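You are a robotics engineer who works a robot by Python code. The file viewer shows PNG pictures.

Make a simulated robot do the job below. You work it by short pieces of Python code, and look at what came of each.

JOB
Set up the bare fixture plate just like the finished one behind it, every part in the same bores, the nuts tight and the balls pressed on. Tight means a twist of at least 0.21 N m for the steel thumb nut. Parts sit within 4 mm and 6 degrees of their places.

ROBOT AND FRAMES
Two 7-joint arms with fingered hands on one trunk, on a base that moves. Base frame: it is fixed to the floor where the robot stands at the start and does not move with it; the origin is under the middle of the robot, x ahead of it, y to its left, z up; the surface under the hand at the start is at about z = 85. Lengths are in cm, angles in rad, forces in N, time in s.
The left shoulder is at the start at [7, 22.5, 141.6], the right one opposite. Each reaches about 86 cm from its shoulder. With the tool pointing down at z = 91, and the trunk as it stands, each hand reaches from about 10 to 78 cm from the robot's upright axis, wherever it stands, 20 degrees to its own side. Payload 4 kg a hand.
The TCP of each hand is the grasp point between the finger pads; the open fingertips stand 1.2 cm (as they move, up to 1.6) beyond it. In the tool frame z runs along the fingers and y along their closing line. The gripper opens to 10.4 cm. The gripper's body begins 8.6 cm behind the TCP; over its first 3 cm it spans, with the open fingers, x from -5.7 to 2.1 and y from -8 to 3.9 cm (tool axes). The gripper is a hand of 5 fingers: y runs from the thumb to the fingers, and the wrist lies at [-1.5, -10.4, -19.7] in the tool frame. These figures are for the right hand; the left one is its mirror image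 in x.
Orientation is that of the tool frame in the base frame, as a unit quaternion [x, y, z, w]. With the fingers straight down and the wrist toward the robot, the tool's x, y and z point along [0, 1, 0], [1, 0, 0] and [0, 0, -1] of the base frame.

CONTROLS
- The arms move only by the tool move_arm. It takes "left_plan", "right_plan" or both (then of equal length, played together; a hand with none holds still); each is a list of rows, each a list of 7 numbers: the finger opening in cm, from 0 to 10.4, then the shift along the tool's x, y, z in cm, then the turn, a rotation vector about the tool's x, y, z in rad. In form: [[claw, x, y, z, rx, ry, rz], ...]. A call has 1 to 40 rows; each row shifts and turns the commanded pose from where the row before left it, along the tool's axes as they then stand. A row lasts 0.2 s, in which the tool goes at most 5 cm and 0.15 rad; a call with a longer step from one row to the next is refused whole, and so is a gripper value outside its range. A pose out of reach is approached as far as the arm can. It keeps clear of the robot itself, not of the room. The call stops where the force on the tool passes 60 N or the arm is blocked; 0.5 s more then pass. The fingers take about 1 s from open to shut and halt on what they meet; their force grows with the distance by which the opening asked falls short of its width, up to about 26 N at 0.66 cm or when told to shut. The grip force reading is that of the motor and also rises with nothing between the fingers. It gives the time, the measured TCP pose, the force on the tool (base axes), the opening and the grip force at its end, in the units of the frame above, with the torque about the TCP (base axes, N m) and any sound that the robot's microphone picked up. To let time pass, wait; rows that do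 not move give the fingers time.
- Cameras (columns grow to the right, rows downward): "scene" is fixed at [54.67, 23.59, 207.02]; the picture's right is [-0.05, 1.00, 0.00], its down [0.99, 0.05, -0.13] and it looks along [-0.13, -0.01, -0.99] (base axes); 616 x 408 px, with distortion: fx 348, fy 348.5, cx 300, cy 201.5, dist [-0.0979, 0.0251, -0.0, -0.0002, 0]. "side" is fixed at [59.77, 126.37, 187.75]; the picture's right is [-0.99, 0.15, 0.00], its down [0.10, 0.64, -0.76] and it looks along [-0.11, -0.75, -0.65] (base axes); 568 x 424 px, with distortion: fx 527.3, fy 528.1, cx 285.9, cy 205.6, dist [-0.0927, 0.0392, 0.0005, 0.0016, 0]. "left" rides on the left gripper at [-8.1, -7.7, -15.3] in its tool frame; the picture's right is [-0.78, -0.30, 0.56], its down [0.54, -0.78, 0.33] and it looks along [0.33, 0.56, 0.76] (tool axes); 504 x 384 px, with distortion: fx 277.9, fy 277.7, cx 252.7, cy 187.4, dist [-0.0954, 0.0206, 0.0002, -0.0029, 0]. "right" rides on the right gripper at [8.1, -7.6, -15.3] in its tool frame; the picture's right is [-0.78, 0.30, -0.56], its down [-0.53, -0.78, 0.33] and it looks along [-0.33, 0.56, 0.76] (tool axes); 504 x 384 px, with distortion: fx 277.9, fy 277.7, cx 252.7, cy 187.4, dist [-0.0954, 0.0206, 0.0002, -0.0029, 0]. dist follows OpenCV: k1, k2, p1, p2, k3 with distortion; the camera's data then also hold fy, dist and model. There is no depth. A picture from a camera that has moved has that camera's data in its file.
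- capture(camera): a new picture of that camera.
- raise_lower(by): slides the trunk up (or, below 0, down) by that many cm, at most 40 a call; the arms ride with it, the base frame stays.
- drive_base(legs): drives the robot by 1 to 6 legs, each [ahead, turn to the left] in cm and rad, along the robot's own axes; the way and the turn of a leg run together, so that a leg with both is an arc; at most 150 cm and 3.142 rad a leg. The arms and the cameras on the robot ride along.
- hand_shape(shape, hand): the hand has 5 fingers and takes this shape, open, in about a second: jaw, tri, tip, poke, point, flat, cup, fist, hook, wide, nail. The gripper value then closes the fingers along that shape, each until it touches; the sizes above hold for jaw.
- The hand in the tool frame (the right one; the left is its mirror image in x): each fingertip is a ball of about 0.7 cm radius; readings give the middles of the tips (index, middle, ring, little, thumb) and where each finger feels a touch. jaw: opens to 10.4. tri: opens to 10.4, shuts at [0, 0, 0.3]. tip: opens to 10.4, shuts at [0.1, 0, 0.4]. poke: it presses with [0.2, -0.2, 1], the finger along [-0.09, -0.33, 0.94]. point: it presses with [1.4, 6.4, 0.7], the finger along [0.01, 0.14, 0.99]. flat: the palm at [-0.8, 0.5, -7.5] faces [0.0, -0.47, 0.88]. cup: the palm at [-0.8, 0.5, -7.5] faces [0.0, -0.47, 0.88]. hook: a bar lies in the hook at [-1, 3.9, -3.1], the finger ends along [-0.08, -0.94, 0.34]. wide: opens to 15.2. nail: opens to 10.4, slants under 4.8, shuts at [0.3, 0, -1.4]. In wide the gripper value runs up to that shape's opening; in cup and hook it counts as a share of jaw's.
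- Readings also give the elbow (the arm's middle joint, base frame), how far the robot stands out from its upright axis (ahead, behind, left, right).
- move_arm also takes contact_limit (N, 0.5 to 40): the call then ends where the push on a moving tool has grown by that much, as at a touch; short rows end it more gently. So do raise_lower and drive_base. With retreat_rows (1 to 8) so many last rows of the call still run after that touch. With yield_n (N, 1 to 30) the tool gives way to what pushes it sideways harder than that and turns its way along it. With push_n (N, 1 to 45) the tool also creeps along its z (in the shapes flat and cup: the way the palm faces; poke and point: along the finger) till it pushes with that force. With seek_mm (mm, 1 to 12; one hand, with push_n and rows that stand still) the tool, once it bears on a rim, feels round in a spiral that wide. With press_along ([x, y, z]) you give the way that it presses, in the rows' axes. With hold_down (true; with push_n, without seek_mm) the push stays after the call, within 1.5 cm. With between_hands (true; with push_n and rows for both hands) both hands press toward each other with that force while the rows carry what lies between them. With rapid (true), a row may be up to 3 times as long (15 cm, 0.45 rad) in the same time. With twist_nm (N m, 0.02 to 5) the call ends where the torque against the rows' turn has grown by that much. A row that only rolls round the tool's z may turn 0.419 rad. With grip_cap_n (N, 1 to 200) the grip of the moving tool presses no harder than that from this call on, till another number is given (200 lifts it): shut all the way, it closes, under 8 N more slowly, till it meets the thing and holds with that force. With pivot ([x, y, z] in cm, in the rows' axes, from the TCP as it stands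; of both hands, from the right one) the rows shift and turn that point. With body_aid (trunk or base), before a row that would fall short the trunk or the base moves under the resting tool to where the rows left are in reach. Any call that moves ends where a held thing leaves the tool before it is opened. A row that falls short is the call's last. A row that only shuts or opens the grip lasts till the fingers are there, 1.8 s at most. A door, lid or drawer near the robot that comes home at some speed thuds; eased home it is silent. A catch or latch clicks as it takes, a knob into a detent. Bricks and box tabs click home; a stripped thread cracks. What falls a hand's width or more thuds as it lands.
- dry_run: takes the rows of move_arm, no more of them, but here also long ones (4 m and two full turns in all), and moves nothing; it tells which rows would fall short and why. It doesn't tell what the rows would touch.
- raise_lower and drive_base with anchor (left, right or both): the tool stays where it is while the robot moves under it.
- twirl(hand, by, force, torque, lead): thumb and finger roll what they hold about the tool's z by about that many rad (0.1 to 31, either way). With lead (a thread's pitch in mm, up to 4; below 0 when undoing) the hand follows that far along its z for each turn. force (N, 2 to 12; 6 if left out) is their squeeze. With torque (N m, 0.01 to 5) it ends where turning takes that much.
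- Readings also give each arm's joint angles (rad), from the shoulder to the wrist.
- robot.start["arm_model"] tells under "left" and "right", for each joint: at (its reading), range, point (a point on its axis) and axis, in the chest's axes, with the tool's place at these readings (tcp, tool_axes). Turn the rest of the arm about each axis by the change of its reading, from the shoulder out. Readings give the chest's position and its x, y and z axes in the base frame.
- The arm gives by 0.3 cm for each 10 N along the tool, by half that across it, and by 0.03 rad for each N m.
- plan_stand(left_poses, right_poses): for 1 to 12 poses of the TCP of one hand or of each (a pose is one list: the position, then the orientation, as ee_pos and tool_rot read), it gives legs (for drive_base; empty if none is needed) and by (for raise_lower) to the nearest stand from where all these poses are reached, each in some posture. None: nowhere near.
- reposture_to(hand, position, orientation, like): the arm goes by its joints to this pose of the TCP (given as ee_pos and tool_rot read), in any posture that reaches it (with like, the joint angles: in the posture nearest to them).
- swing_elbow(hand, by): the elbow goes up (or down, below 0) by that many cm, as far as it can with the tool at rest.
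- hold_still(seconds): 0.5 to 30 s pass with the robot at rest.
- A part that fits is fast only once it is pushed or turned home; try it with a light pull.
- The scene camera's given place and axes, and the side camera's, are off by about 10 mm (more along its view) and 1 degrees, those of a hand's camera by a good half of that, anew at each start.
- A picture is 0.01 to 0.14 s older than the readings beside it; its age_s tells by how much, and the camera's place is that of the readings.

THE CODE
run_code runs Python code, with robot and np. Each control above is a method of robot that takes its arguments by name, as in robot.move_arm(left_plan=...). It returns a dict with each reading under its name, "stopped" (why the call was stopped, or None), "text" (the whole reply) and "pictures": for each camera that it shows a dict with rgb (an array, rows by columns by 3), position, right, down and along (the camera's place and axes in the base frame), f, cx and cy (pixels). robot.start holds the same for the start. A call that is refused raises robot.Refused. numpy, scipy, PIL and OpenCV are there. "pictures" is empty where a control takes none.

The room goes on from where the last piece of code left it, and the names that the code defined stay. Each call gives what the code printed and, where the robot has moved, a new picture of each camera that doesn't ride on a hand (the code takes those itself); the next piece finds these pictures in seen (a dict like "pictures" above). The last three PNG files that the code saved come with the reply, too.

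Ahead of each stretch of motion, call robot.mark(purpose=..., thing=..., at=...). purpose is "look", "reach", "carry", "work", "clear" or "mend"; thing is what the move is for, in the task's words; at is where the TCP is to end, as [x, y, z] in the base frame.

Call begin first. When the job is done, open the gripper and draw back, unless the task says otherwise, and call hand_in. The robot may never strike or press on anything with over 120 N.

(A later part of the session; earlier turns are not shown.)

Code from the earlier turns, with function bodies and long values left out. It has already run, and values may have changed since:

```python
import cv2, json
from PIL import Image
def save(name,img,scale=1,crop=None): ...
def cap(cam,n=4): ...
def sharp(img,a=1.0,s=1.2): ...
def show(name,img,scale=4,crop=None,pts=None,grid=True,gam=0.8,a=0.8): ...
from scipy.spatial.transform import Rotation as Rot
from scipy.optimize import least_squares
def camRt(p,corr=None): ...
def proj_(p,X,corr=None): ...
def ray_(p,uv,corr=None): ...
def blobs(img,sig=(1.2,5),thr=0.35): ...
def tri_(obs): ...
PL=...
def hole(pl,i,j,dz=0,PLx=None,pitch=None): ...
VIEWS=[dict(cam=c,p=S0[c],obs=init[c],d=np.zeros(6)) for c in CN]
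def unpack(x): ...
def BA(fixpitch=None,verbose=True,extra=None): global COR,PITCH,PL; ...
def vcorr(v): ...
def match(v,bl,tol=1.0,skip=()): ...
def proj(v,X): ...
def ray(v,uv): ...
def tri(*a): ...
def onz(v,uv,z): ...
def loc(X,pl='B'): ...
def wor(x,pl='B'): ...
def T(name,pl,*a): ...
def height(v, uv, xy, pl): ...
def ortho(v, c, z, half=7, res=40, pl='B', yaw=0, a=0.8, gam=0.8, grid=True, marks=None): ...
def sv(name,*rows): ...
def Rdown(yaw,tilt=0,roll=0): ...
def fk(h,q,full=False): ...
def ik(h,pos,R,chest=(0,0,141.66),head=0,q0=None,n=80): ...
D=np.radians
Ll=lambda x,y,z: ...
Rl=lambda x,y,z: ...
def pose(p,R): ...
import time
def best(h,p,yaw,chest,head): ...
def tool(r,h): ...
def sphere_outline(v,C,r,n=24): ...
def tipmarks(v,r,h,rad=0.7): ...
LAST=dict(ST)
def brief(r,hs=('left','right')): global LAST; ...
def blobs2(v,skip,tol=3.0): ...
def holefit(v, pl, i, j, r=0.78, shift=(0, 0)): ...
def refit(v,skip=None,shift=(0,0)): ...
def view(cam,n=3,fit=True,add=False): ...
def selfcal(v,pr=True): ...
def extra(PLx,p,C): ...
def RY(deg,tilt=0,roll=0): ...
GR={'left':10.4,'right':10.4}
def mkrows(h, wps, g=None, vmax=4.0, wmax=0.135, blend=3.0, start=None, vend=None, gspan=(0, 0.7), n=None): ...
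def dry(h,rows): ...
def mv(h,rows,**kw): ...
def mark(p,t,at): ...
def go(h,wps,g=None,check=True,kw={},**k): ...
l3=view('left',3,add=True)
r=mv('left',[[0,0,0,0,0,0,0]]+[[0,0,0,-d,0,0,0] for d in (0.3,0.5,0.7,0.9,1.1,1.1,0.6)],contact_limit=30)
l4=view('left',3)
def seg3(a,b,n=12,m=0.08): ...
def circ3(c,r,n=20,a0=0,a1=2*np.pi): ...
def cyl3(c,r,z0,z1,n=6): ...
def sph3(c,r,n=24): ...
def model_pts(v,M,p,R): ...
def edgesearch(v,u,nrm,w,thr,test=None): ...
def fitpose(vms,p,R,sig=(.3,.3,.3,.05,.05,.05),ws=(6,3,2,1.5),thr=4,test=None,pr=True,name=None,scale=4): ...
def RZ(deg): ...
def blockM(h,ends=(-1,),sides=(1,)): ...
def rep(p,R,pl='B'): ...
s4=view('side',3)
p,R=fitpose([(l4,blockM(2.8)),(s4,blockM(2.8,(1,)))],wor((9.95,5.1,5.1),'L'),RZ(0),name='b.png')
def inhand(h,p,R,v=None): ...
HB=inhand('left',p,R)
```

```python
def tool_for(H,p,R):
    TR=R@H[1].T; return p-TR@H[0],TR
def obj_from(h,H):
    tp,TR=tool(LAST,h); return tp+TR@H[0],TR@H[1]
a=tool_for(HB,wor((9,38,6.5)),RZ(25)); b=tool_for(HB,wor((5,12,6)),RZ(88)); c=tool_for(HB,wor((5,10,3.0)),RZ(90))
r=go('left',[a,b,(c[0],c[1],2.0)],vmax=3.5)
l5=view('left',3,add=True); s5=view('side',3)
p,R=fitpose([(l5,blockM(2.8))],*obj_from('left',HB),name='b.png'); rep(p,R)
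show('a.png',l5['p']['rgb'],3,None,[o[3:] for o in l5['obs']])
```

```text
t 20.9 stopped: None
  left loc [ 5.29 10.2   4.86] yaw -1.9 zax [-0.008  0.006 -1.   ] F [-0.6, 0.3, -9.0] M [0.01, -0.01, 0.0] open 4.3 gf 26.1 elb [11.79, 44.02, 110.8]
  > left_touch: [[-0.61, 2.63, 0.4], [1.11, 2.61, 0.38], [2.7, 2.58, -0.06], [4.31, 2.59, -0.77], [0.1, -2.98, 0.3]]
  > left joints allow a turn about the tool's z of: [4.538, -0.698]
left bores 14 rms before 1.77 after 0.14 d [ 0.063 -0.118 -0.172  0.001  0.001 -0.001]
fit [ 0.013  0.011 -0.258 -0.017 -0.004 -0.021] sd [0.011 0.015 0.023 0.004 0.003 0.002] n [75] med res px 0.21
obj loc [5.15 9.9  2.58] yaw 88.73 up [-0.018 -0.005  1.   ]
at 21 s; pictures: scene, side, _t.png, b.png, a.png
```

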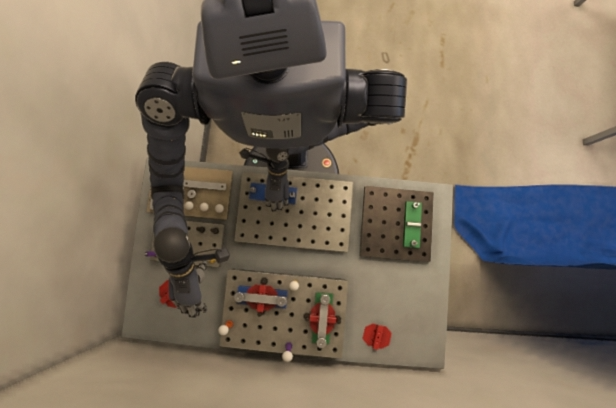

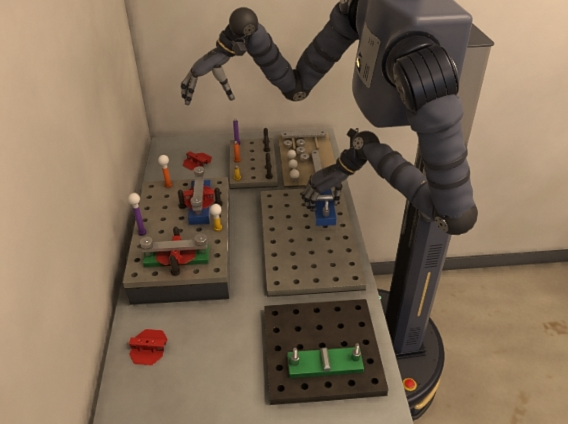

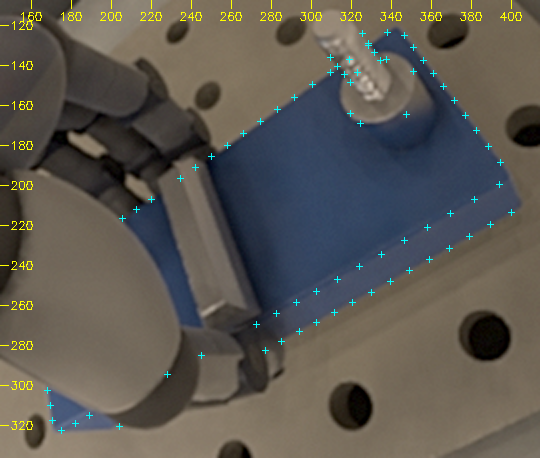

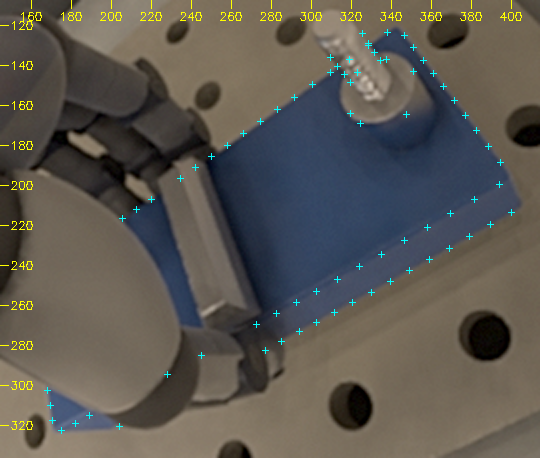

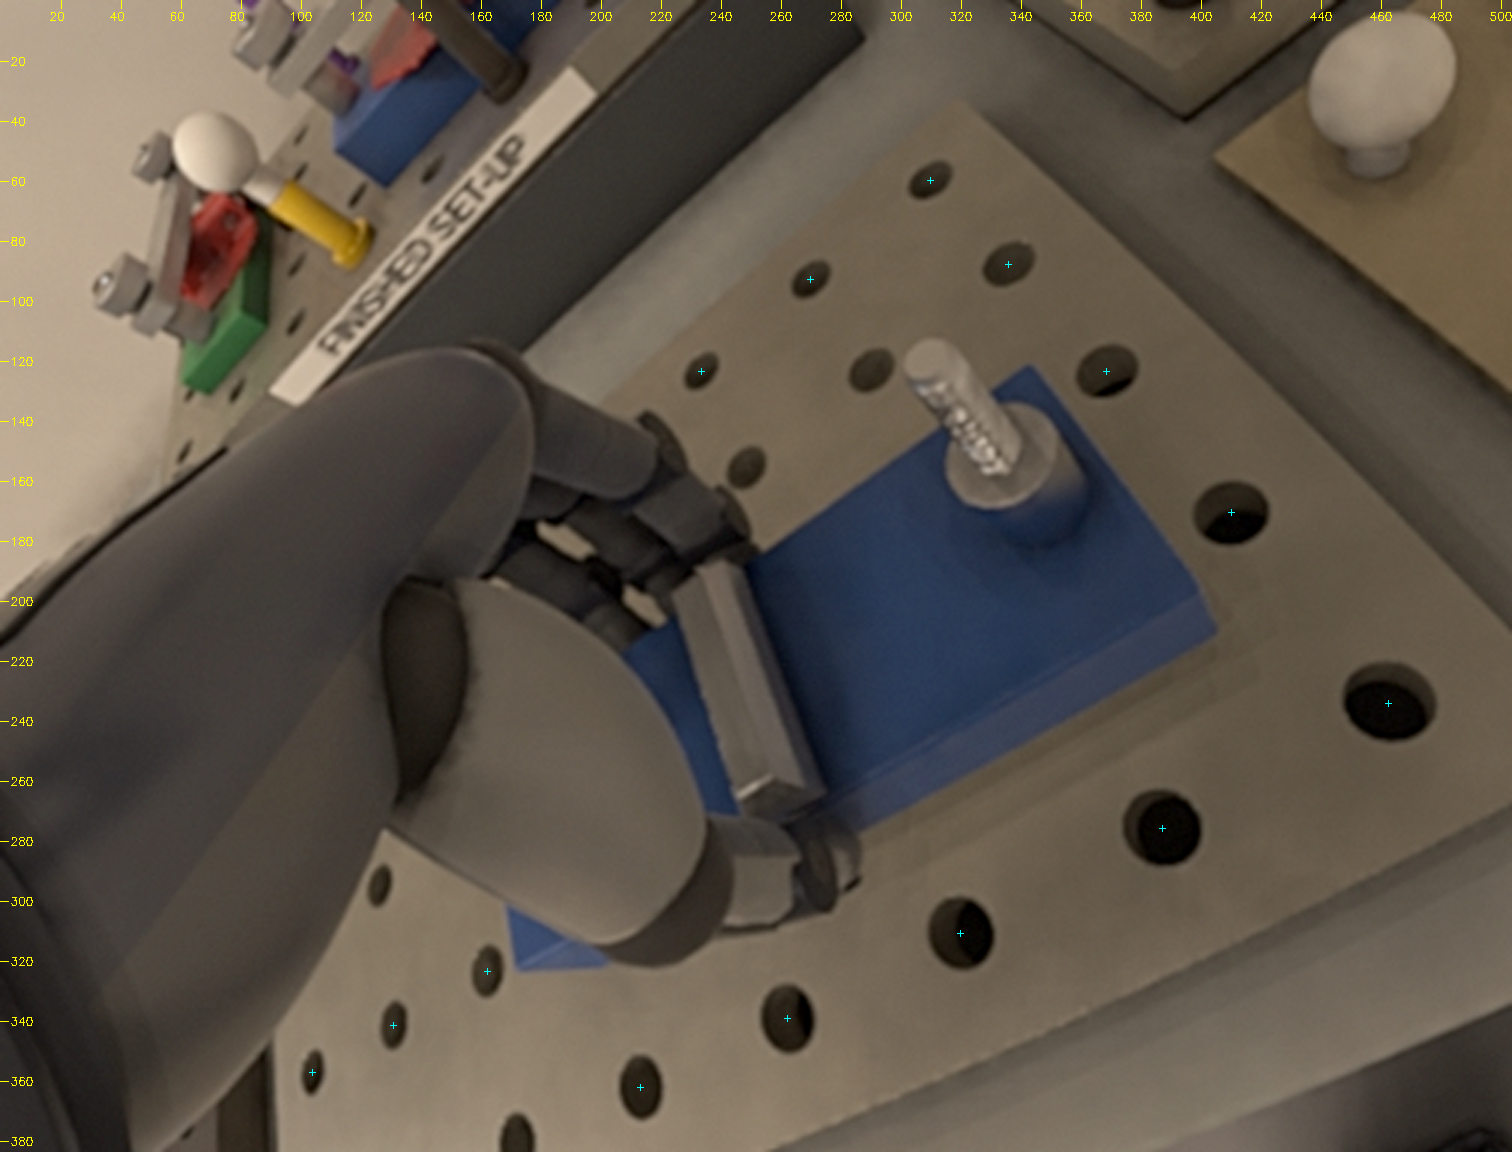

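```python
import inspect
_save=Image.Image.save
def showim(img,scale=4,crop=None,pts=None,grid=True,gam=0.8,a=0.8):
    if crop is None: crop=(0,0,img.shape[1],img.shape[0])
    x0,y0,x1,y1=crop
    x0=max(0,int(x0));y0=max(0,int(y0));x1=min(img.shape[1],int(x1));y1=min(img.shape[0],int(y1))
    im=sharp(img,a)[y0:y1,x0:x1]; im=(255*(im/255.)**gam).astype(np.uint8)
    im=np.ascontiguousarray(cv2.resize(im,None,fx=scale,fy=scale,interpolation=cv2.INTER_CUBIC))
    if grid:
        st=10 if scale>=5 else 20
        for x in range((x0//st+1)*st,x1,st):
            X=int((x-x0+.5)*scale); cv2.line(im,(X,0),(X,8),(255,255,0),1); cv2.putText(im,str(x),(X-12,20),0,0.38,(255,255,0),1)
        for y in range((y0//st+1)*st,y1,st):
            Y=int((y-y0+.5)*scale); cv2.line(im,(0,Y),(8,Y),(255,255,0),1); cv2.putText(im,str(y),(10,Y+4),0,0.38,(255,255,0),1)
    if pts is not None:
        for p in pts:
            X=int(round((p[0]-x0+.5)*scale-.5));Y=int(round((p[1]-y0+.5)*scale-.5))
            if abs(X)<1e5 and abs(Y)<1e5: cv2.drawMarker(im,(X,Y),(0,255,255),cv2.MARKER_CROSS,5,1)
    return im
def show(name,*a,**k): Image.fromarray(showim(*a,**k)).save(name)
def hcat(tiles):
    hh=max(t.shape[0] for t in tiles); return np.hstack([np.pad(t,((0,hh-t.shape[0]),(0,4),(0,0))) for t in tiles])
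def overlay(vms,p,R,size=600,pad=15):
    tiles=[]
    for v,M in vms:
        u,_=model_pts(v,M,p,R); lo=u.min(0)-pad;hi=u.max(0)+pad; sc_=int(np.clip(size/max(hi-lo),2,10))
        try: tiles.append(showim(v['p']['rgb'],sc_,(lo[0],lo[1],hi[0],hi[1]),u,gam=0.7))
        except Exception as e: pass
    return hcat(tiles)
_fitpose=fitpose
def fitpose(vms,p,R,name=None,**k):
    p,R=_fitpose(vms,p,R,**k)
    if name: sv(name,overlay(vms,p,R))
    return p,R
def steps(h,wps,g=None):
    # explicit rows through given poses
    p,R=tool(LAST,h); rows=[]
    for pn,Rn in wps:
        rows.append([float(GR[h] if g is None else g),*map(float,R.T@(pn-p)),*map(float,Rot.from_matrix(R.T@Rn).as_rotvec())]); p,R=pn,Rn
    return rows
HB=inhand('left',p,R)
rows=steps('left',[tool_for(HB,wor((5,10,z)),RZ(90)) for z in (2.35,2.15,1.9,1.6,1.3,1.0,0.7,0.4,0.15,-0.1,-0.35)])
r=mv('left',rows,contact_limit=11)
l6=view('left',3)
p,R=fitpose([(l6,blockM(2.8))],*obj_from('left',HB),name='b.png'); rep(p,R)
```

```text
t 23.3 stopped: None
  left loc [ 5.13 10.14  2.  ] yaw -0.5 zax [-0.024 -0.003 -1.   ] F [1.7, 0.1, -4.0] M [0.13, -0.2, -0.03] open 4.33 gf 25.8 elb [11.79, 44.02, 110.8]
  > left_touch: [[-0.64, 2.62, 0.42], [1.1, 2.62, 0.41], [2.67, 2.6, -0.08], [4.31, 2.63, -0.82], [-0.04, -3.09, 0.3]]
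  > left joints allow a turn about the tool's z of: [4.363, -0.698]
left bores 11 rms before 1.66 after 0.11 d [ 0.117 -0.024 -0.273  0.002 -0.005  0.002]
fit [ 0.239 -0.134  0.116 -0.003 -0.016  0.004] sd [0.012 0.015 0.023 0.004 0.003 0.002] n [74] med res px 0.25
obj loc [ 5.1  10.06 -0.16] yaw 90.37 up [-0.006 -0.012  1.   ]
at 23 s; pictures: scene, side, b.png
```

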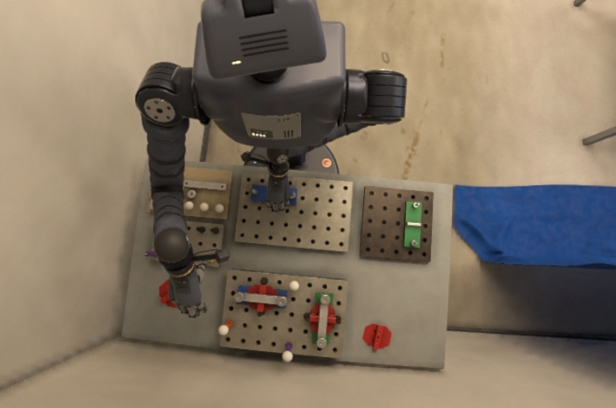

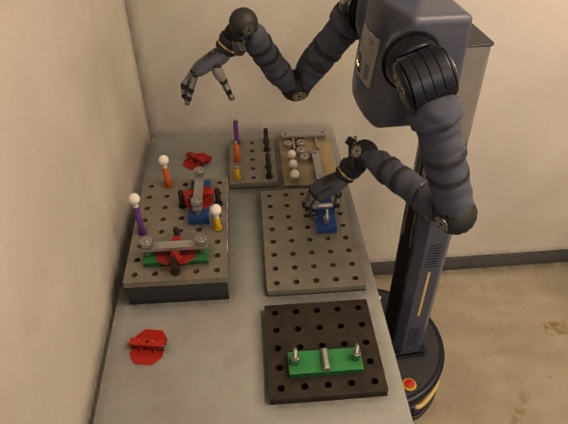

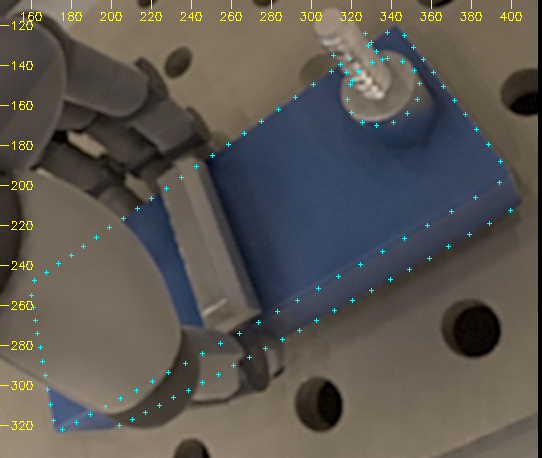

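```python
mark('work','blue block',tool(LAST,'left')[0])
r=mv('left',[[0,0,0,0.15,0,0,0]]*3,contact_limit=12)
mark('clear','blue block',wor((5,10,11)))
r=mv('left',[[7.6,0,0,0,0,0,0]])
l7=view('left',3,add=True)
p,R=fitpose([(l7,blockM(2.8))],wor((5,10,0)),RZ(90),name='b.png'); rep(p,R)
BA(5.0,extra=extra)
for v in VIEWS[2:]: print(v['d'])
```

```text
t 24.1 stopped: None
  left loc [ 5.21 10.39  1.94] yaw -0.7 zax [-0.017  0.003 -1.   ] F [-0.2, 0.0, 4.8] M [0.34, -0.37, -0.04] open 4.3 gf 26.0 elb [11.79, 44.02, 110.8]
  > left_touch: [[-0.62, 2.69, 0.46], [1.04, 2.63, 0.43], [2.7, 2.58, -0.03], [4.29, 2.4, -0.85], [0.01, -2.99, 0.29]]
  > left joints allow a turn about the tool's z of: [4.189, -0.698]
t 26.4 stopped: None
  left loc [ 5.05 10.17  2.02] yaw -0.6 zax [-0.011  0.009 -1.   ] F [-0.3, -0.2, -0.1] M [0.01, 0.0, -0.01] open 7.82 gf 0.2 elb [11.75, 43.85, 110.78]
  > left_mean force: [0.61, 0.34, -1.19]
  > right_mean force: [0.06, -0.25, -0.12]
  > left joints allow a turn about the tool's z of: [4.363, -0.698]
left bores 9 rms before 0.57 after 0.08 d [ 0.007 -0.025 -0.071  0.    -0.001 -0.001]
fit [ 0.049 -0.079 -0.243  0.01  -0.012  0.013] sd [0.013 0.017 0.027 0.005 0.003 0.002] n [78] med res px 0.33
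obj loc [ 5.08 10.05 -0.24] yaw 90.72 up [ 0.01  -0.012  1.   ]
B [29.691  3.968 87.165 -0.056] [0.053 0.053 0.094 0.001]
F [64.149  2.037 93.171 -0.056] [0.056 0.037 0.094 0.001]
L [33.179 48.357 87.17  -0.056] [0.04  0.051 0.094 0.001]
R [ 47.501 -26.569  87.169  -0.056] [0.089 0.049 0.096 0.001]
pitch 4.999999945761567 9.998833770543342e-05
scene [ 0.417 -0.797 -2.689  0.007 -0.001  0.018]
side [-0.544  0.39   0.186  0.009 -0.018 -0.005]
left [-0.238  0.86   1.034  0.009  0.007  0.001]
right [ 0.205  0.466 -0.125  0.002 -0.005  0.004]
[('scene', 71, 0.07), ('side', 67, 0.08), ('left', 31, 0.07), ('right', 15, 0.1), ('left', 12, 0.11), ('right', 17, 0.07), ('left', 33, 0.06), ('left', 14, 0.09), ('left', 14, 0.14), ('left', 9, 0.08)]
[ 0.011  0.012  0.06  -0.     0.     0.002]
[ 0.004  0.007  0.002 -0.001  0.001  0.001]
[-0.014  0.001  0.02   0.001 -0.001  0.002]
[-0.008 -0.    -0.006  0.001 -0.001 -0.001]
[-0.004  0.005  0.063 -0.001  0.    -0.001]
[ 0.001 -0.007 -0.106  0.001  0.002 -0.001]
[ 0.035 -0.057 -0.09   0.001  0.001 -0.001]
[-0.02   0.021  0.008 -0.    -0.001 -0.   ]
at 26 s; pictures: scene, side, b.png
```

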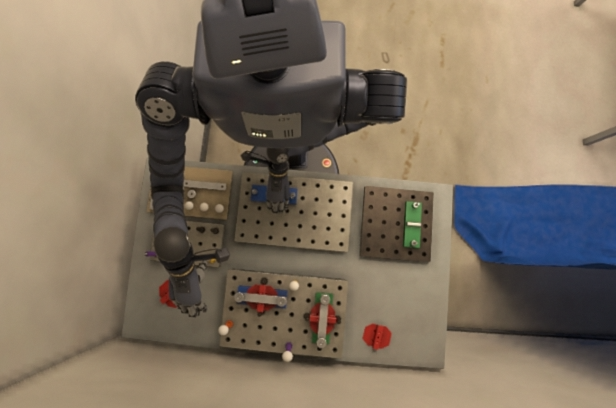

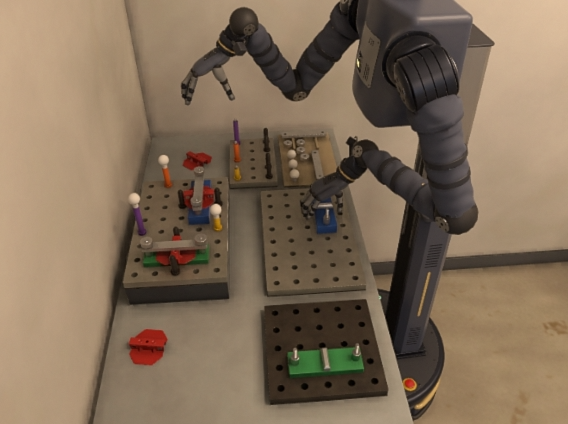

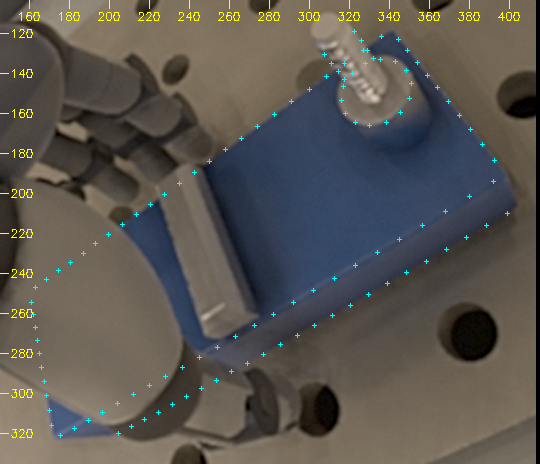

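```python
mark('reach','green block',wor((10,15,1.35),'L'))
r=go('left',[(wor((5.1,10.2,11)),RY(0),3),(wor((7,22,14)),RY(-15)),(wor((10,15,12),'L'),RY(-90)),(wor((10,15,4.5),'L'),RY(-90),2.5)],7.6)
print(loc(tool(LAST,'left')[0],'L'))
l8=view('left',3,add=True)
p,R=fitpose([(l8,blockM(1.6))],wor((10,15,0),'L'),RZ(0),name='b.png'); rep(p,R,'L')
```

```text
DRY: left hand would fall short: row 7, 8, 20 (row 7: the arm would meet the robot's body; short by 2.7 cm and 0.07 rad; another posture of the arm reaches the last pose; with body_aid the robot looks for a place from which the rows are in reach)
left fingertips at the last pose, as now bent (base frame): [[43.0, 58.5, 90.3], [44.7, 58.4, 90.3], [46.4, 58.2, 90.6], [47.8, 58.2, 91.9], [44.1, 67.6, 90.3]]
Traceback (most recent call last):
  File "code25", line 3, in <module>
    r=go('left',[(wor((5.1,10.2,11)),RY(0),3),(wor((7,22,14)),RY(-15)),(wor((10,15,12),'L'),RY(-90)),(wor((10,15,4.5),'L'),RY(-90),2.5)],7.6)
  File "code17", line 6, in go
    if 'every row is in reach' not in d['text']: print('DRY:',d['text']); raise RuntimeError('dry run')
                                                                          ^^^^^^^^^^^^^^^^^^^^^^^^^^^^^
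RuntimeError: dry run
at 26 s; pictures: scene, side
```

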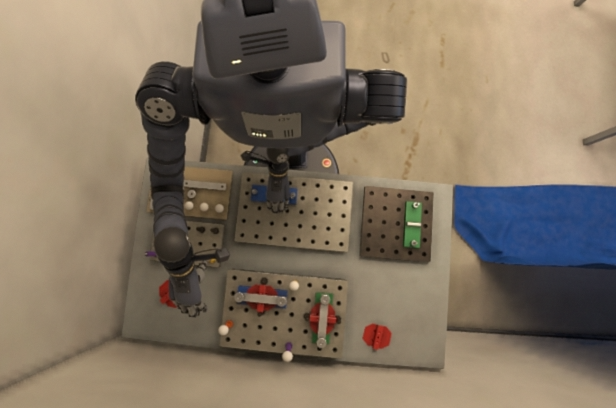

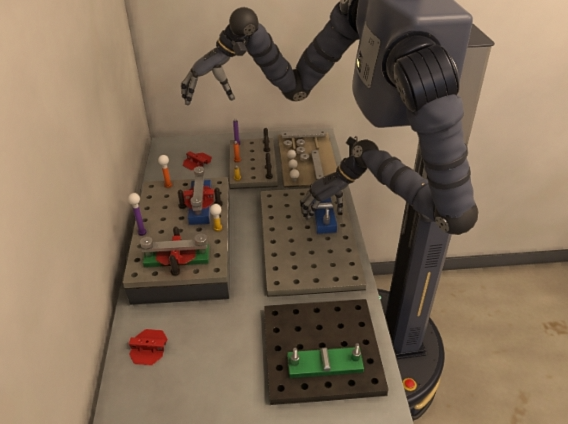

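```python
def drytest(h,wps,g=None,**k):
    rows=mkrows(h,wps,g,**k); t=robot.dry_run(**{h+'_plan':rows})['text'].split('\n')[0]; print(len(rows),t); return 'every row' in t
for mid in [((12,20,12),-25),((14,22,11.5),-30),((12,22,11),-45)]:
  for zt in (10,):
    drytest('left',[(wor((5.1,10.2,10.5)),RY(0),3),(wor(mid[0]),RY(mid[1])),(wor((10,14,zt),'L'),RY(-90)),(wor((10,15,4.5),'L'),RY(-90),2.5)],7.6)
```

```text
20 every row is in reach
20 every row is in reach
22 every row is in reach
at 26 s; pictures: scene, side
```

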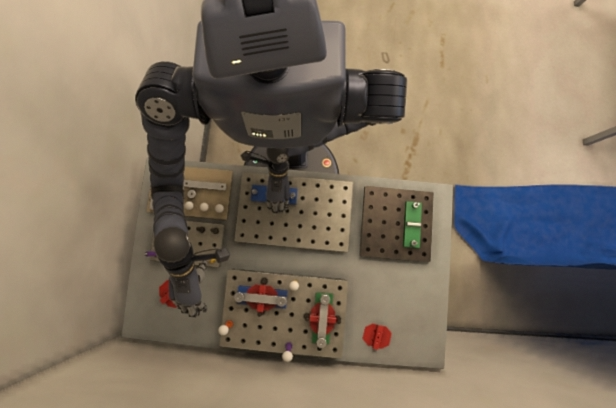

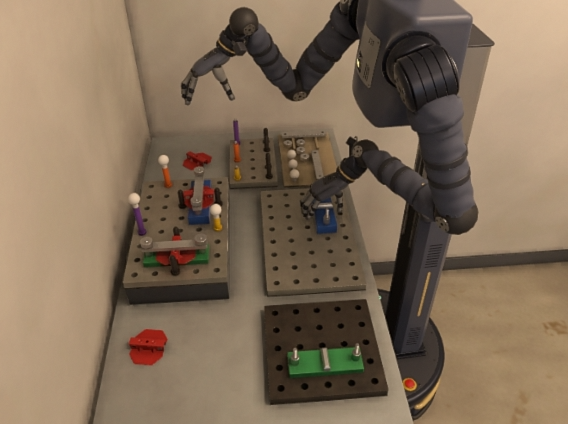

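```python
r=go('left',[(wor((5.1,10.2,10.8)),RY(0),3),(wor((12,20,12)),RY(-25)),(wor((10,14.5,10),'L'),RY(-90)),(wor((10,15,4.5),'L'),RY(-90),2.5)],7.6)
print(loc(tool(LAST,'left')[0],'L'))
l8=view('left',3,add=True)
p,R=fitpose([(l8,blockM(1.6))],wor((10,15,0),'L'),RZ(0),name='b.png'); rep(p,R,'L')
```

```text
t 31.0 stopped: None
  left loc [10.85 59.59  3.34] yaw -90.0 zax [-0.016 -0.008 -1.   ] F [0.1, 0.2, 0.3] M [-0.02, -0.01, 0.0] open 7.8 gf 0.1 elb [25.19, 70.65, 132.87]
  > left joints allow a turn about the tool's z of: [1.745, -0.698]
[ 9.859 15.071  3.33 ]
left bores 13 rms before 0.50 after 0.07 d [-0.032 -0.009 -0.035  0.001 -0.    -0.001]
fit [-0.013 -0.069 -0.147 -0.006  0.008  0.001] sd [0.015 0.03  0.056 0.007 0.004 0.004] n [82] med res px 0.30
obj loc [ 9.99 14.93 -0.15] yaw 0.05 up [0.008 0.006 1.   ]
at 31 s; pictures: scene, side, b.png
```

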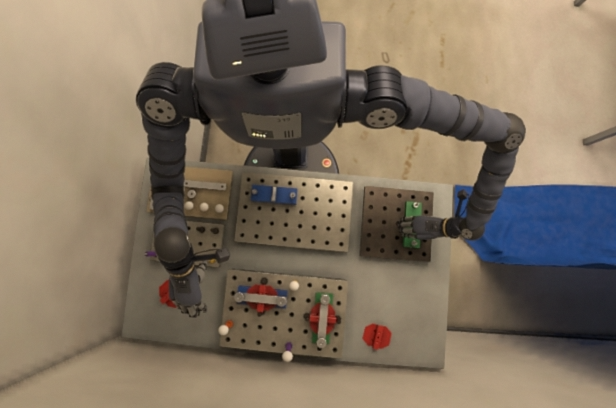

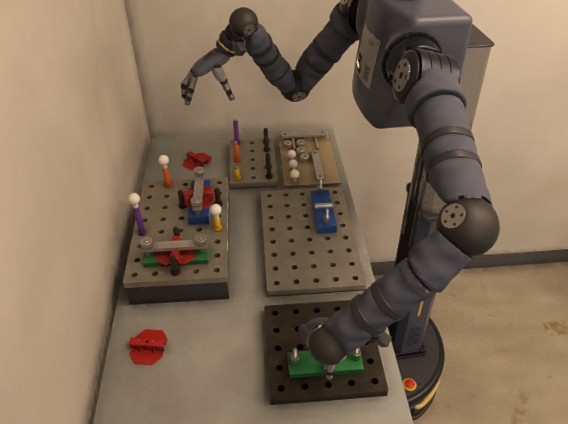

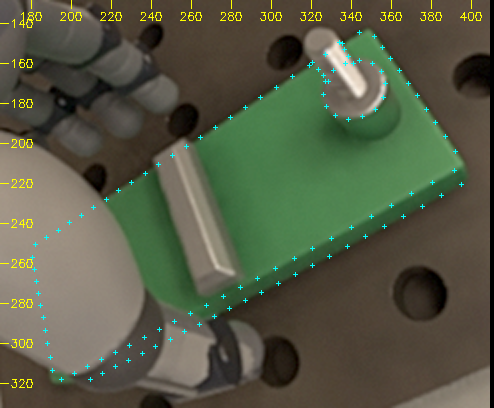

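```python
def cmdpose(h):
    def ft(d):
        r=robot.dry_run(**{h+'_plan':[[float(GR[h]),*d,0,0,0]]})
        k=[k for k in r if 'fingertips at the last' in k][0]; return np.array(r[k])
    f0=ft([0,0,0]); A=np.stack([(ft(list(300.*np.eye(3)[i]))-f0).mean(0)/300 for i in range(3)],1)
    U,_,V=np.linalg.svd(A); R=U@V
    p=(f0-np.array(LAST[h+'_fingertips'])@R.T).mean(0)
    return p,R,A
print(robot.dry_run(left_plan=[[7.6,100,0,0,0,0,0]])['text'])
for h in ('left','right'):
    p,R,A=cmdpose(h); tp,TR=tool(LAST,h); print(h,loc(p),loc(tp)); print(A); print(Rot.from_matrix(R@TR.T).as_rotvec())
```

```text
left hand would fall short: row 1 (row 1: the arm is stretched; short by 79.4 cm and 0.0 rad; no clear posture reaches the last pose from here; with body_aid the robot looks for a place from which the rows are in reach)
left fingertips at the last pose, as now bent (base frame): [[142.9, 53.3, 88.7], [144.6, 53.2, 88.7], [146.3, 53.0, 89.0], [147.7, 53.1, 90.3], [143.9, 62.4, 88.7]]
Traceback (most recent call last):
  File "code28", line 12, in <module>
    p,R,A=cmdpose(h); tp,TR=tool(LAST,h); print(h,loc(p),loc(tp)); print(A); print(Rot.from_matrix(R@TR.T).as_rotvec())
          ~~~~~~~^^^
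  File "code28", line 6, in cmdpose
    f0=ft([0,0,0]); A=np.stack([(ft(list(300.*np.eye(3)[i]))-f0).mean(0)/300 for i in range(3)],1)
                                 ~~^^^^^^^^^^^^^^^^^^^^^^^^^
  File "code28", line 4, in ft
    r=robot.dry_run(**{h+'_plan':[[float(GR[h]),*d,0,0,0]]})
Refused: 300.0 is not a number from -150 to 150
at 31 s; pictures: scene, side
```

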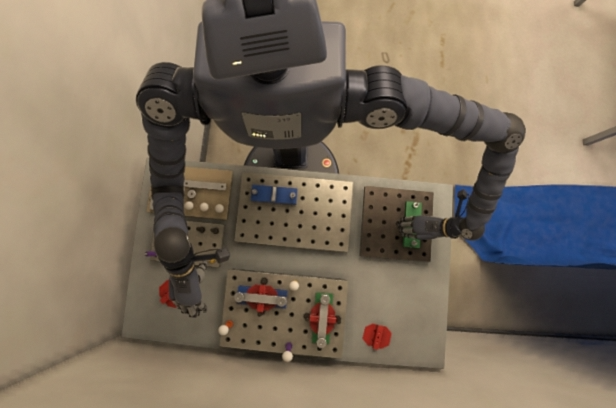

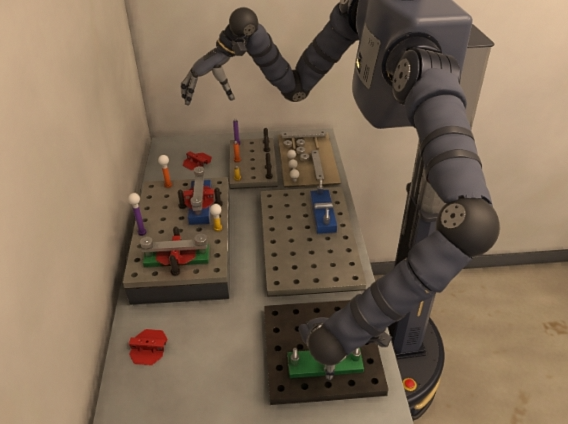

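```python
def cmdpose(h):
    def ft(d):
        r=robot.dry_run(**{h+'_plan':[[float(GR[h]),*map(float,d),0,0,0]]})
        k=[k for k in r if 'fingertips at the last' in k][0]; return np.array(r[k])
    f0=ft([0,0,0]); a=(ft([100,0,0])-f0).mean(0)/100; b=(ft([0,100,0])-f0).mean(0)/100
    A=np.stack([a,b,np.cross(a,b)],1); U,_,V=np.linalg.svd(A); R=U@V
    p=(f0-np.array(LAST[h+'_fingertips'])@R.T).mean(0)
    return p,R
for h in ('left','right'):
    t=time.time(); p,R=cmdpose(h); tp,TR=tool(LAST,h); print(h,loc(p),loc(tp),R[:,2],Rot.from_matrix(R@TR.T).as_rotvec(),time.time()-t)
```

```text
left [10.825 59.673  3.446] [10.85  59.585  3.335] [-0.016 -0.008 -1.   ] [-0.     0.     0.005] 1.8765206336975098
right [35.033 -3.192 31.861] [34.999 -3.117 31.885] [ 0.  0. -1.] [ 0.    -0.003 -0.001] 1.8778512477874756
at 31 s; pictures: scene, side
```

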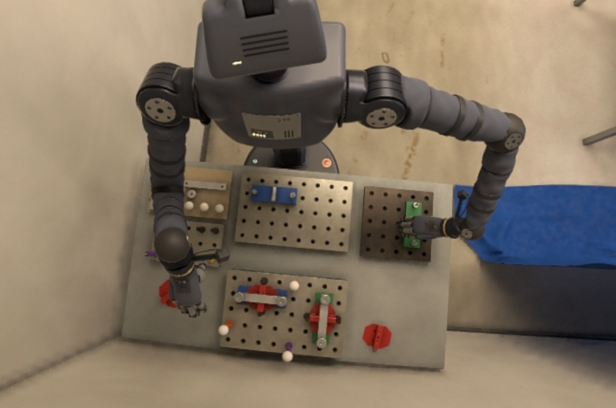

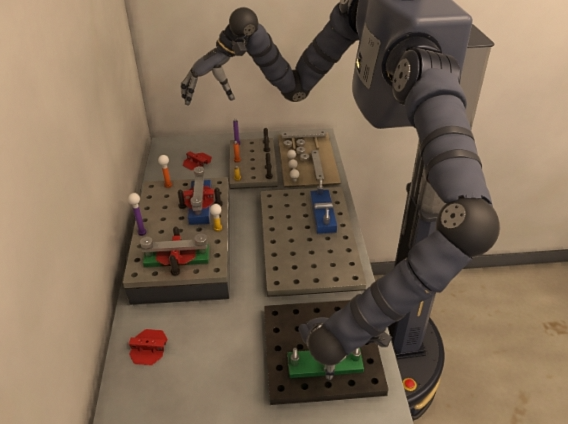

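```python
_mk=mkrows
def mkrows(h,wps,g=None,start=None,**k): return _mk(h,wps,g,start=start if start is not None else cmdpose(h),**k)
r=go('left',[(wor((10,15,1.4),'L'),RY(-90),0.8)],blend=1)
print(loc(tool(LAST,'left')[0],'L'))
r=mv('left',[[0,0,0,0,0,0,0]])
print(r['left_fingertips'])
mark('carry','green block',wor((10,30,1.4)))
r=mv('left',[[0,0,0,0,0,0,0]]+[[0,0,0,-d,0,0,0] for d in (0.3,0.5,0.7,0.9,1.1,0.9,0.4)],contact_limit=30)
l9=view('left',3)
tp,TR=tool(LAST,'left')
p,R=fitpose([(l9,blockM(1.6))],tp-[0,0,1.4],RZ(0),name='b.png'); rep(p,R,'L'); HB=inhand('left',p,R); print(HB)
```

```text
t 32.1 stopped: None
  left loc [11.04 59.55  1.34] yaw -89.8 zax [ 0.002  0.004 -1.   ] F [-0.9, 0.8, -0.9] M [-0.04, 0.0, -0.02] open 7.8 gf 0.0 elb [25.26, 70.31, 131.37]
  > left joints allow a turn about the tool's z of: [1.92, -2.094]
[10.052 15.032  1.33 ]
t 34.2 stopped: None
  left loc [11.02 59.56  1.36] yaw -90.0 zax [ 0.     0.004 -1.   ] F [0.4, -0.1, 0.1] M [0.09, 0.03, -0.11] open 4.61 gf 26.3 elb [25.26, 70.31, 131.37]
  > left_mean force: [0.04, -0.41, 0.1]
  > left_touch: [[-0.53, 2.82, 0.38], [1.18, 2.81, 0.36], [2.79, 2.81, -0.09], -, [0.04, -2.81, 0.31]]
  > right_mean force: [0.03, 0.03, 0.11]
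  > left joints allow a turn about the tool's z of: [1.92, -2.094]
[[-0.63, 3.23, 0.33], [1.1, 3.32, 0.42], [2.85, 3.29, -0.04], [4.2, 3.93, -1.12], [0.04, -3.27, 0.28]]
t 37.0 stopped: None
  left loc [11.15 59.61  6.07] yaw -90.0 zax [ 0.     0.002 -1.   ] F [-0.1, -0.5, -5.0] M [-0.04, -0.03, 0.02] open 4.51 gf 25.5 elb [24.54, 71.49, 134.99]
  > left_touch: [[-0.58, 2.78, 0.36], [1.13, 2.8, 0.48], [2.7, 2.87, -0.03], -, [0.03, -2.81, 0.25]]
  > left joints allow a turn about the tool's z of: [1.92, -0.698]
left bores 20 rms before 0.90 after 0.05 d [ 0.081  0.006 -0.029  0.002  0.002 -0.001]
fit [-0.039 -0.01  -0.169 -0.003 -0.015  0.009] sd [0.01  0.016 0.027 0.005 0.003 0.002] n [83] med res px 0.28
obj loc [10.12 15.09  4.49] yaw 0.49 up [-0.015  0.003  1.   ]
(array([-0.039,  0.013,  1.569]), array([[ 1.   , -0.008, -0.015],
       [-0.008, -1.   , -0.005],
       [-0.015,  0.005, -1.   ]]))
at 37 s; pictures: scene, side, b.png
```

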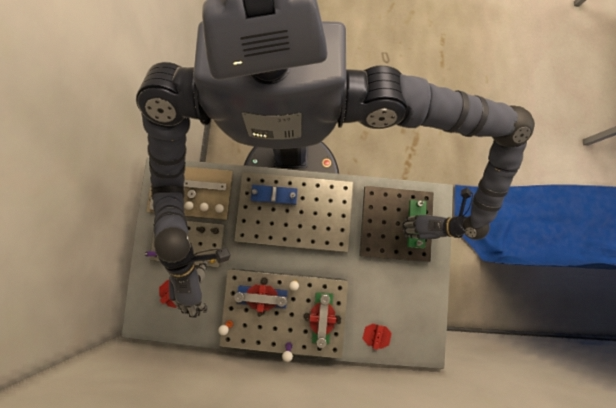

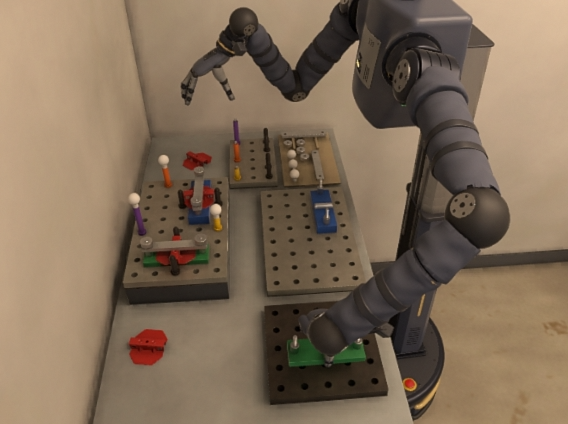

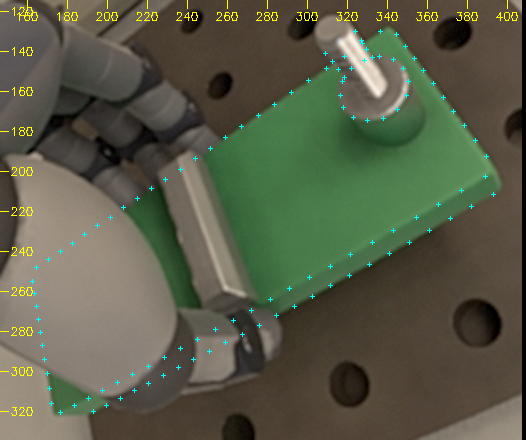

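```python
HB=(np.array([-0.03,0.0,1.45]),Rot.from_rotvec([0,0,-0.004]).as_matrix()@np.diag([1.,-1,-1]))
b=tool_for(HB,wor((10,31,4.8)),RZ(0)); c=tool_for(HB,wor((10,30,2.6)),RZ(0))
r=go('left',[b,(c[0],c[1],1.5)],vmax=3.5)
l10=view('left',3,add=True); s=view('side',3)
p,R=fitpose([(l10,blockM(1.6)),(s,blockM(1.6,(1,-1)))],*obj_from('left',HB),name='b.png'); rep(p,R)
```

```text
t 39.6 stopped: None
  left loc [ 9.88 30.18  4.07] yaw -90.1 zax [ 0.     0.002 -1.   ] F [0.2, 0.0, -4.3] M [0.04, 0.0, 0.02] open 4.48 gf 26.4 elb [28.08, 67.01, 124.93]
  > left_touch: [[-0.65, 2.8, 0.4], [1.16, 2.79, 0.41], [2.85, 2.83, 0.06], -, [0.11, -2.82, 0.32]]
  > left joints allow a turn about the tool's z of: [3.665, -2.443]
left bores 20 rms before 1.05 after 0.11 d [ 0.01   0.085 -0.07  -0.001  0.     0.001]
fit [ 0.177 -0.029 -0.099 -0.005 -0.012 -0.001] sd [0.01  0.017 0.025 0.005 0.003 0.002] n [83, 117] med res px 0.38
obj loc [10.03 30.16  2.52] yaw 0.07 up [-0.012  0.003  1.   ]
at 40 s; pictures: scene, side, b.png
```

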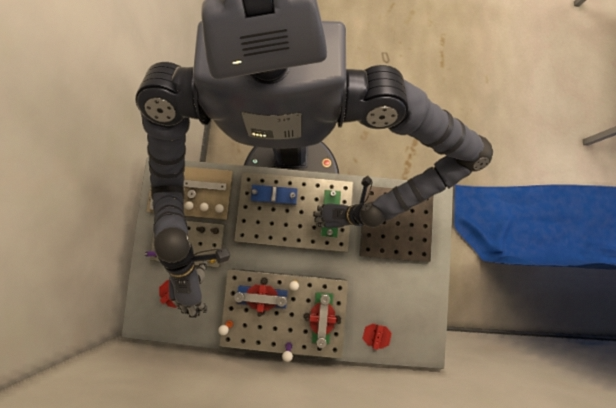

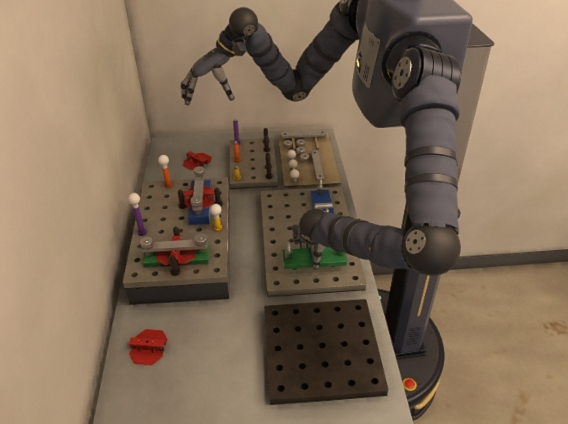

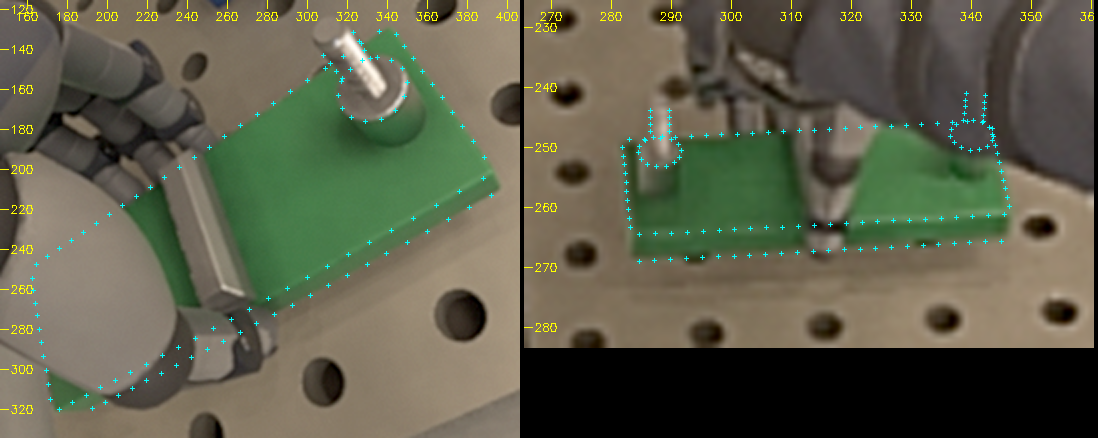

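```python
def relrows(h,ds,g=None,rots=None):
    # ds: shifts in the plate's axes, one for each row
    R=tool(LAST,h)[1]; rows=[]
    for k,d in enumerate(ds):
        rv=np.zeros(3) if rots is None or k>=len(rots) else R.T@RZ(0)@np.array(rots[k],float)
        rows.append([float(GR[h] if g is None else g),*map(float,R.T@RZ(0)@np.array(d,float)),*map(float,rv)]); R=R@Rot.from_rotvec(rv).as_matrix()
    return rows
r=mv('left',relrows('left',[(-0.02,-0.13,-0.3)]+[(0,0,-0.35)]*6+[(0,0,-0.2)]*3),contact_limit=11)
l11=view('left',3)
p,R=fitpose([(l11,blockM(1.6))],*obj_from('left',HB),name='b.png'); rep(p,R)
```

```text
t 42.4 stopped: stopped in row 10 (left hand): the force on the tool changed by as much as was asked; the commanded pose now lies on the row's line, as far along as the tool got
  left loc [10.1  30.05  1.51] yaw -90.1 zax [ 0.     0.004 -1.   ] F [0.2, 0.6, -3.4] M [0.08, 0.05, 0.0] open 4.5 gf 26.0 elb [28.11, 66.3, 123.58]
  > left_touch: [[-0.61, 2.89, 0.39], [1.12, 2.78, 0.44], [2.77, 2.79, -0.05], -, [0.0, -2.8, 0.25]]
  > left joints allow a turn about the tool's z of: [3.665, -2.094]
  > stopped in row 10 (left hand): the force on the tool changed by as much as was asked; the commanded pose now lies on the row's line, as far along as the tool got
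left bores 14 rms before 1.68 after 0.09 d [-0.092 -0.139 -0.043  0.     0.    -0.003]
fit [ 0.016 -0.093 -0.241  0.001 -0.001  0.009] sd [0.012 0.019 0.031 0.005 0.003 0.003] n [80] med res px 0.39
obj loc [10.08 29.96 -0.19] yaw 0.66 up [-0.001 -0.005  1.   ]
at 42 s; pictures: scene, side, b.png
```

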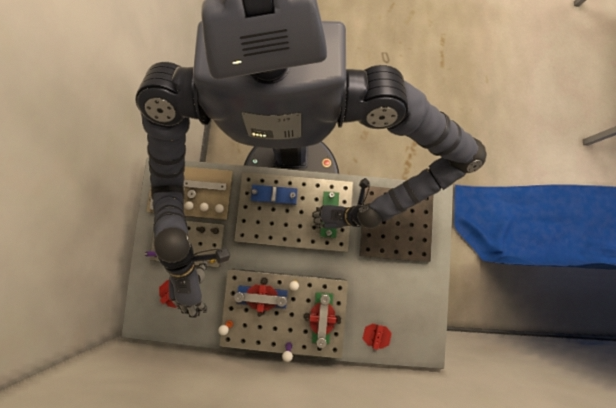

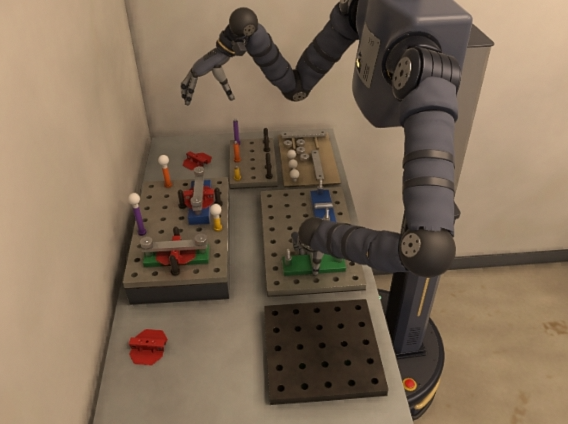

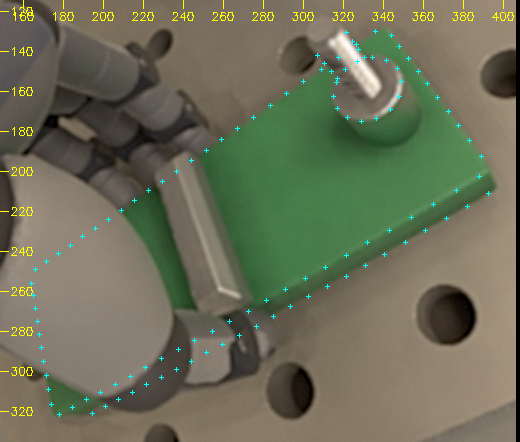

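```python
mark('clear','green block',wor((27,68,17)))
r=mv('left',[[7.4,0,0,0,0,0,0]])
wps=[(wor((10,30.2,9.5)),RY(-90),3),(wor((14,42,13)),RY(-65)),(wor((27,68,17)),RY(15))]
r=go('left',wps)
mark('reach','locating pin',wor((0,0,4.5),'R'))
r=robot.hand_shape(shape='tri',hand='right'); brief(r,('right',)); print(r['right_fingertips']); GR['right']=10.4
rv=view('right',2,add=True); s=view('side',2)
show('a.png',rv['p']['rgb'],3,None,tipmarks(rv,LAST,'right'))
show('b.png',s['p']['rgb'],8,(160,0,300,130),tipmarks(s,LAST,'right'),gam=0.6)
```

```text
t 43.9 stopped: None
  left loc [10.04 29.91  1.39] yaw -90.1 zax [ 0.002  0.002 -1.   ] F [1.1, -0.5, -0.9] M [-0.01, -0.01, -0.04] open 7.58 gf 0.1 elb [28.27, 65.81, 123.87]
  > left_mean force: [-0.24, 0.28, -0.15]
  > right_mean force: [0.08, 0.08, 0.06]
  > left joints allow a turn about the tool's z of: [3.665, -2.094]
t 47.8 stopped: None
  left loc [27.04 68.19 16.85] yaw 15.1 zax [-0.004 -0.005 -1.   ] F [-0.2, 0.7, -0.1] M [0.01, -0.04, 0.0] open 7.58 gf 0.0 elb [23.74, 72.03, 139.97]
  > left joints allow a turn about the tool's z of: [0.0, -2.793]
t 48.7 stopped: None
  right loc [35.16 -3.15 31.88] yaw 3.9 zax [ 0.  0. -1.] F [0.2, -1.1, -0.2] M [0.03, 0.01, -0.01] open 10.21 gf 0.1 elb [38.91, -14.56, 114.16]
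[[0.85, 5.77, 0.28], [-0.87, 5.84, 0.45], [-2.5, -0.71, -5.22], [-3.75, -0.89, -5.75], [0.02, -5.85, 0.24]]
right bores 17 rms before 0.46 after 0.07 d [-0.018 -0.005  0.002  0.001 -0.002 -0.001]
at 49 s; pictures: scene, side, a.png, b.png
```

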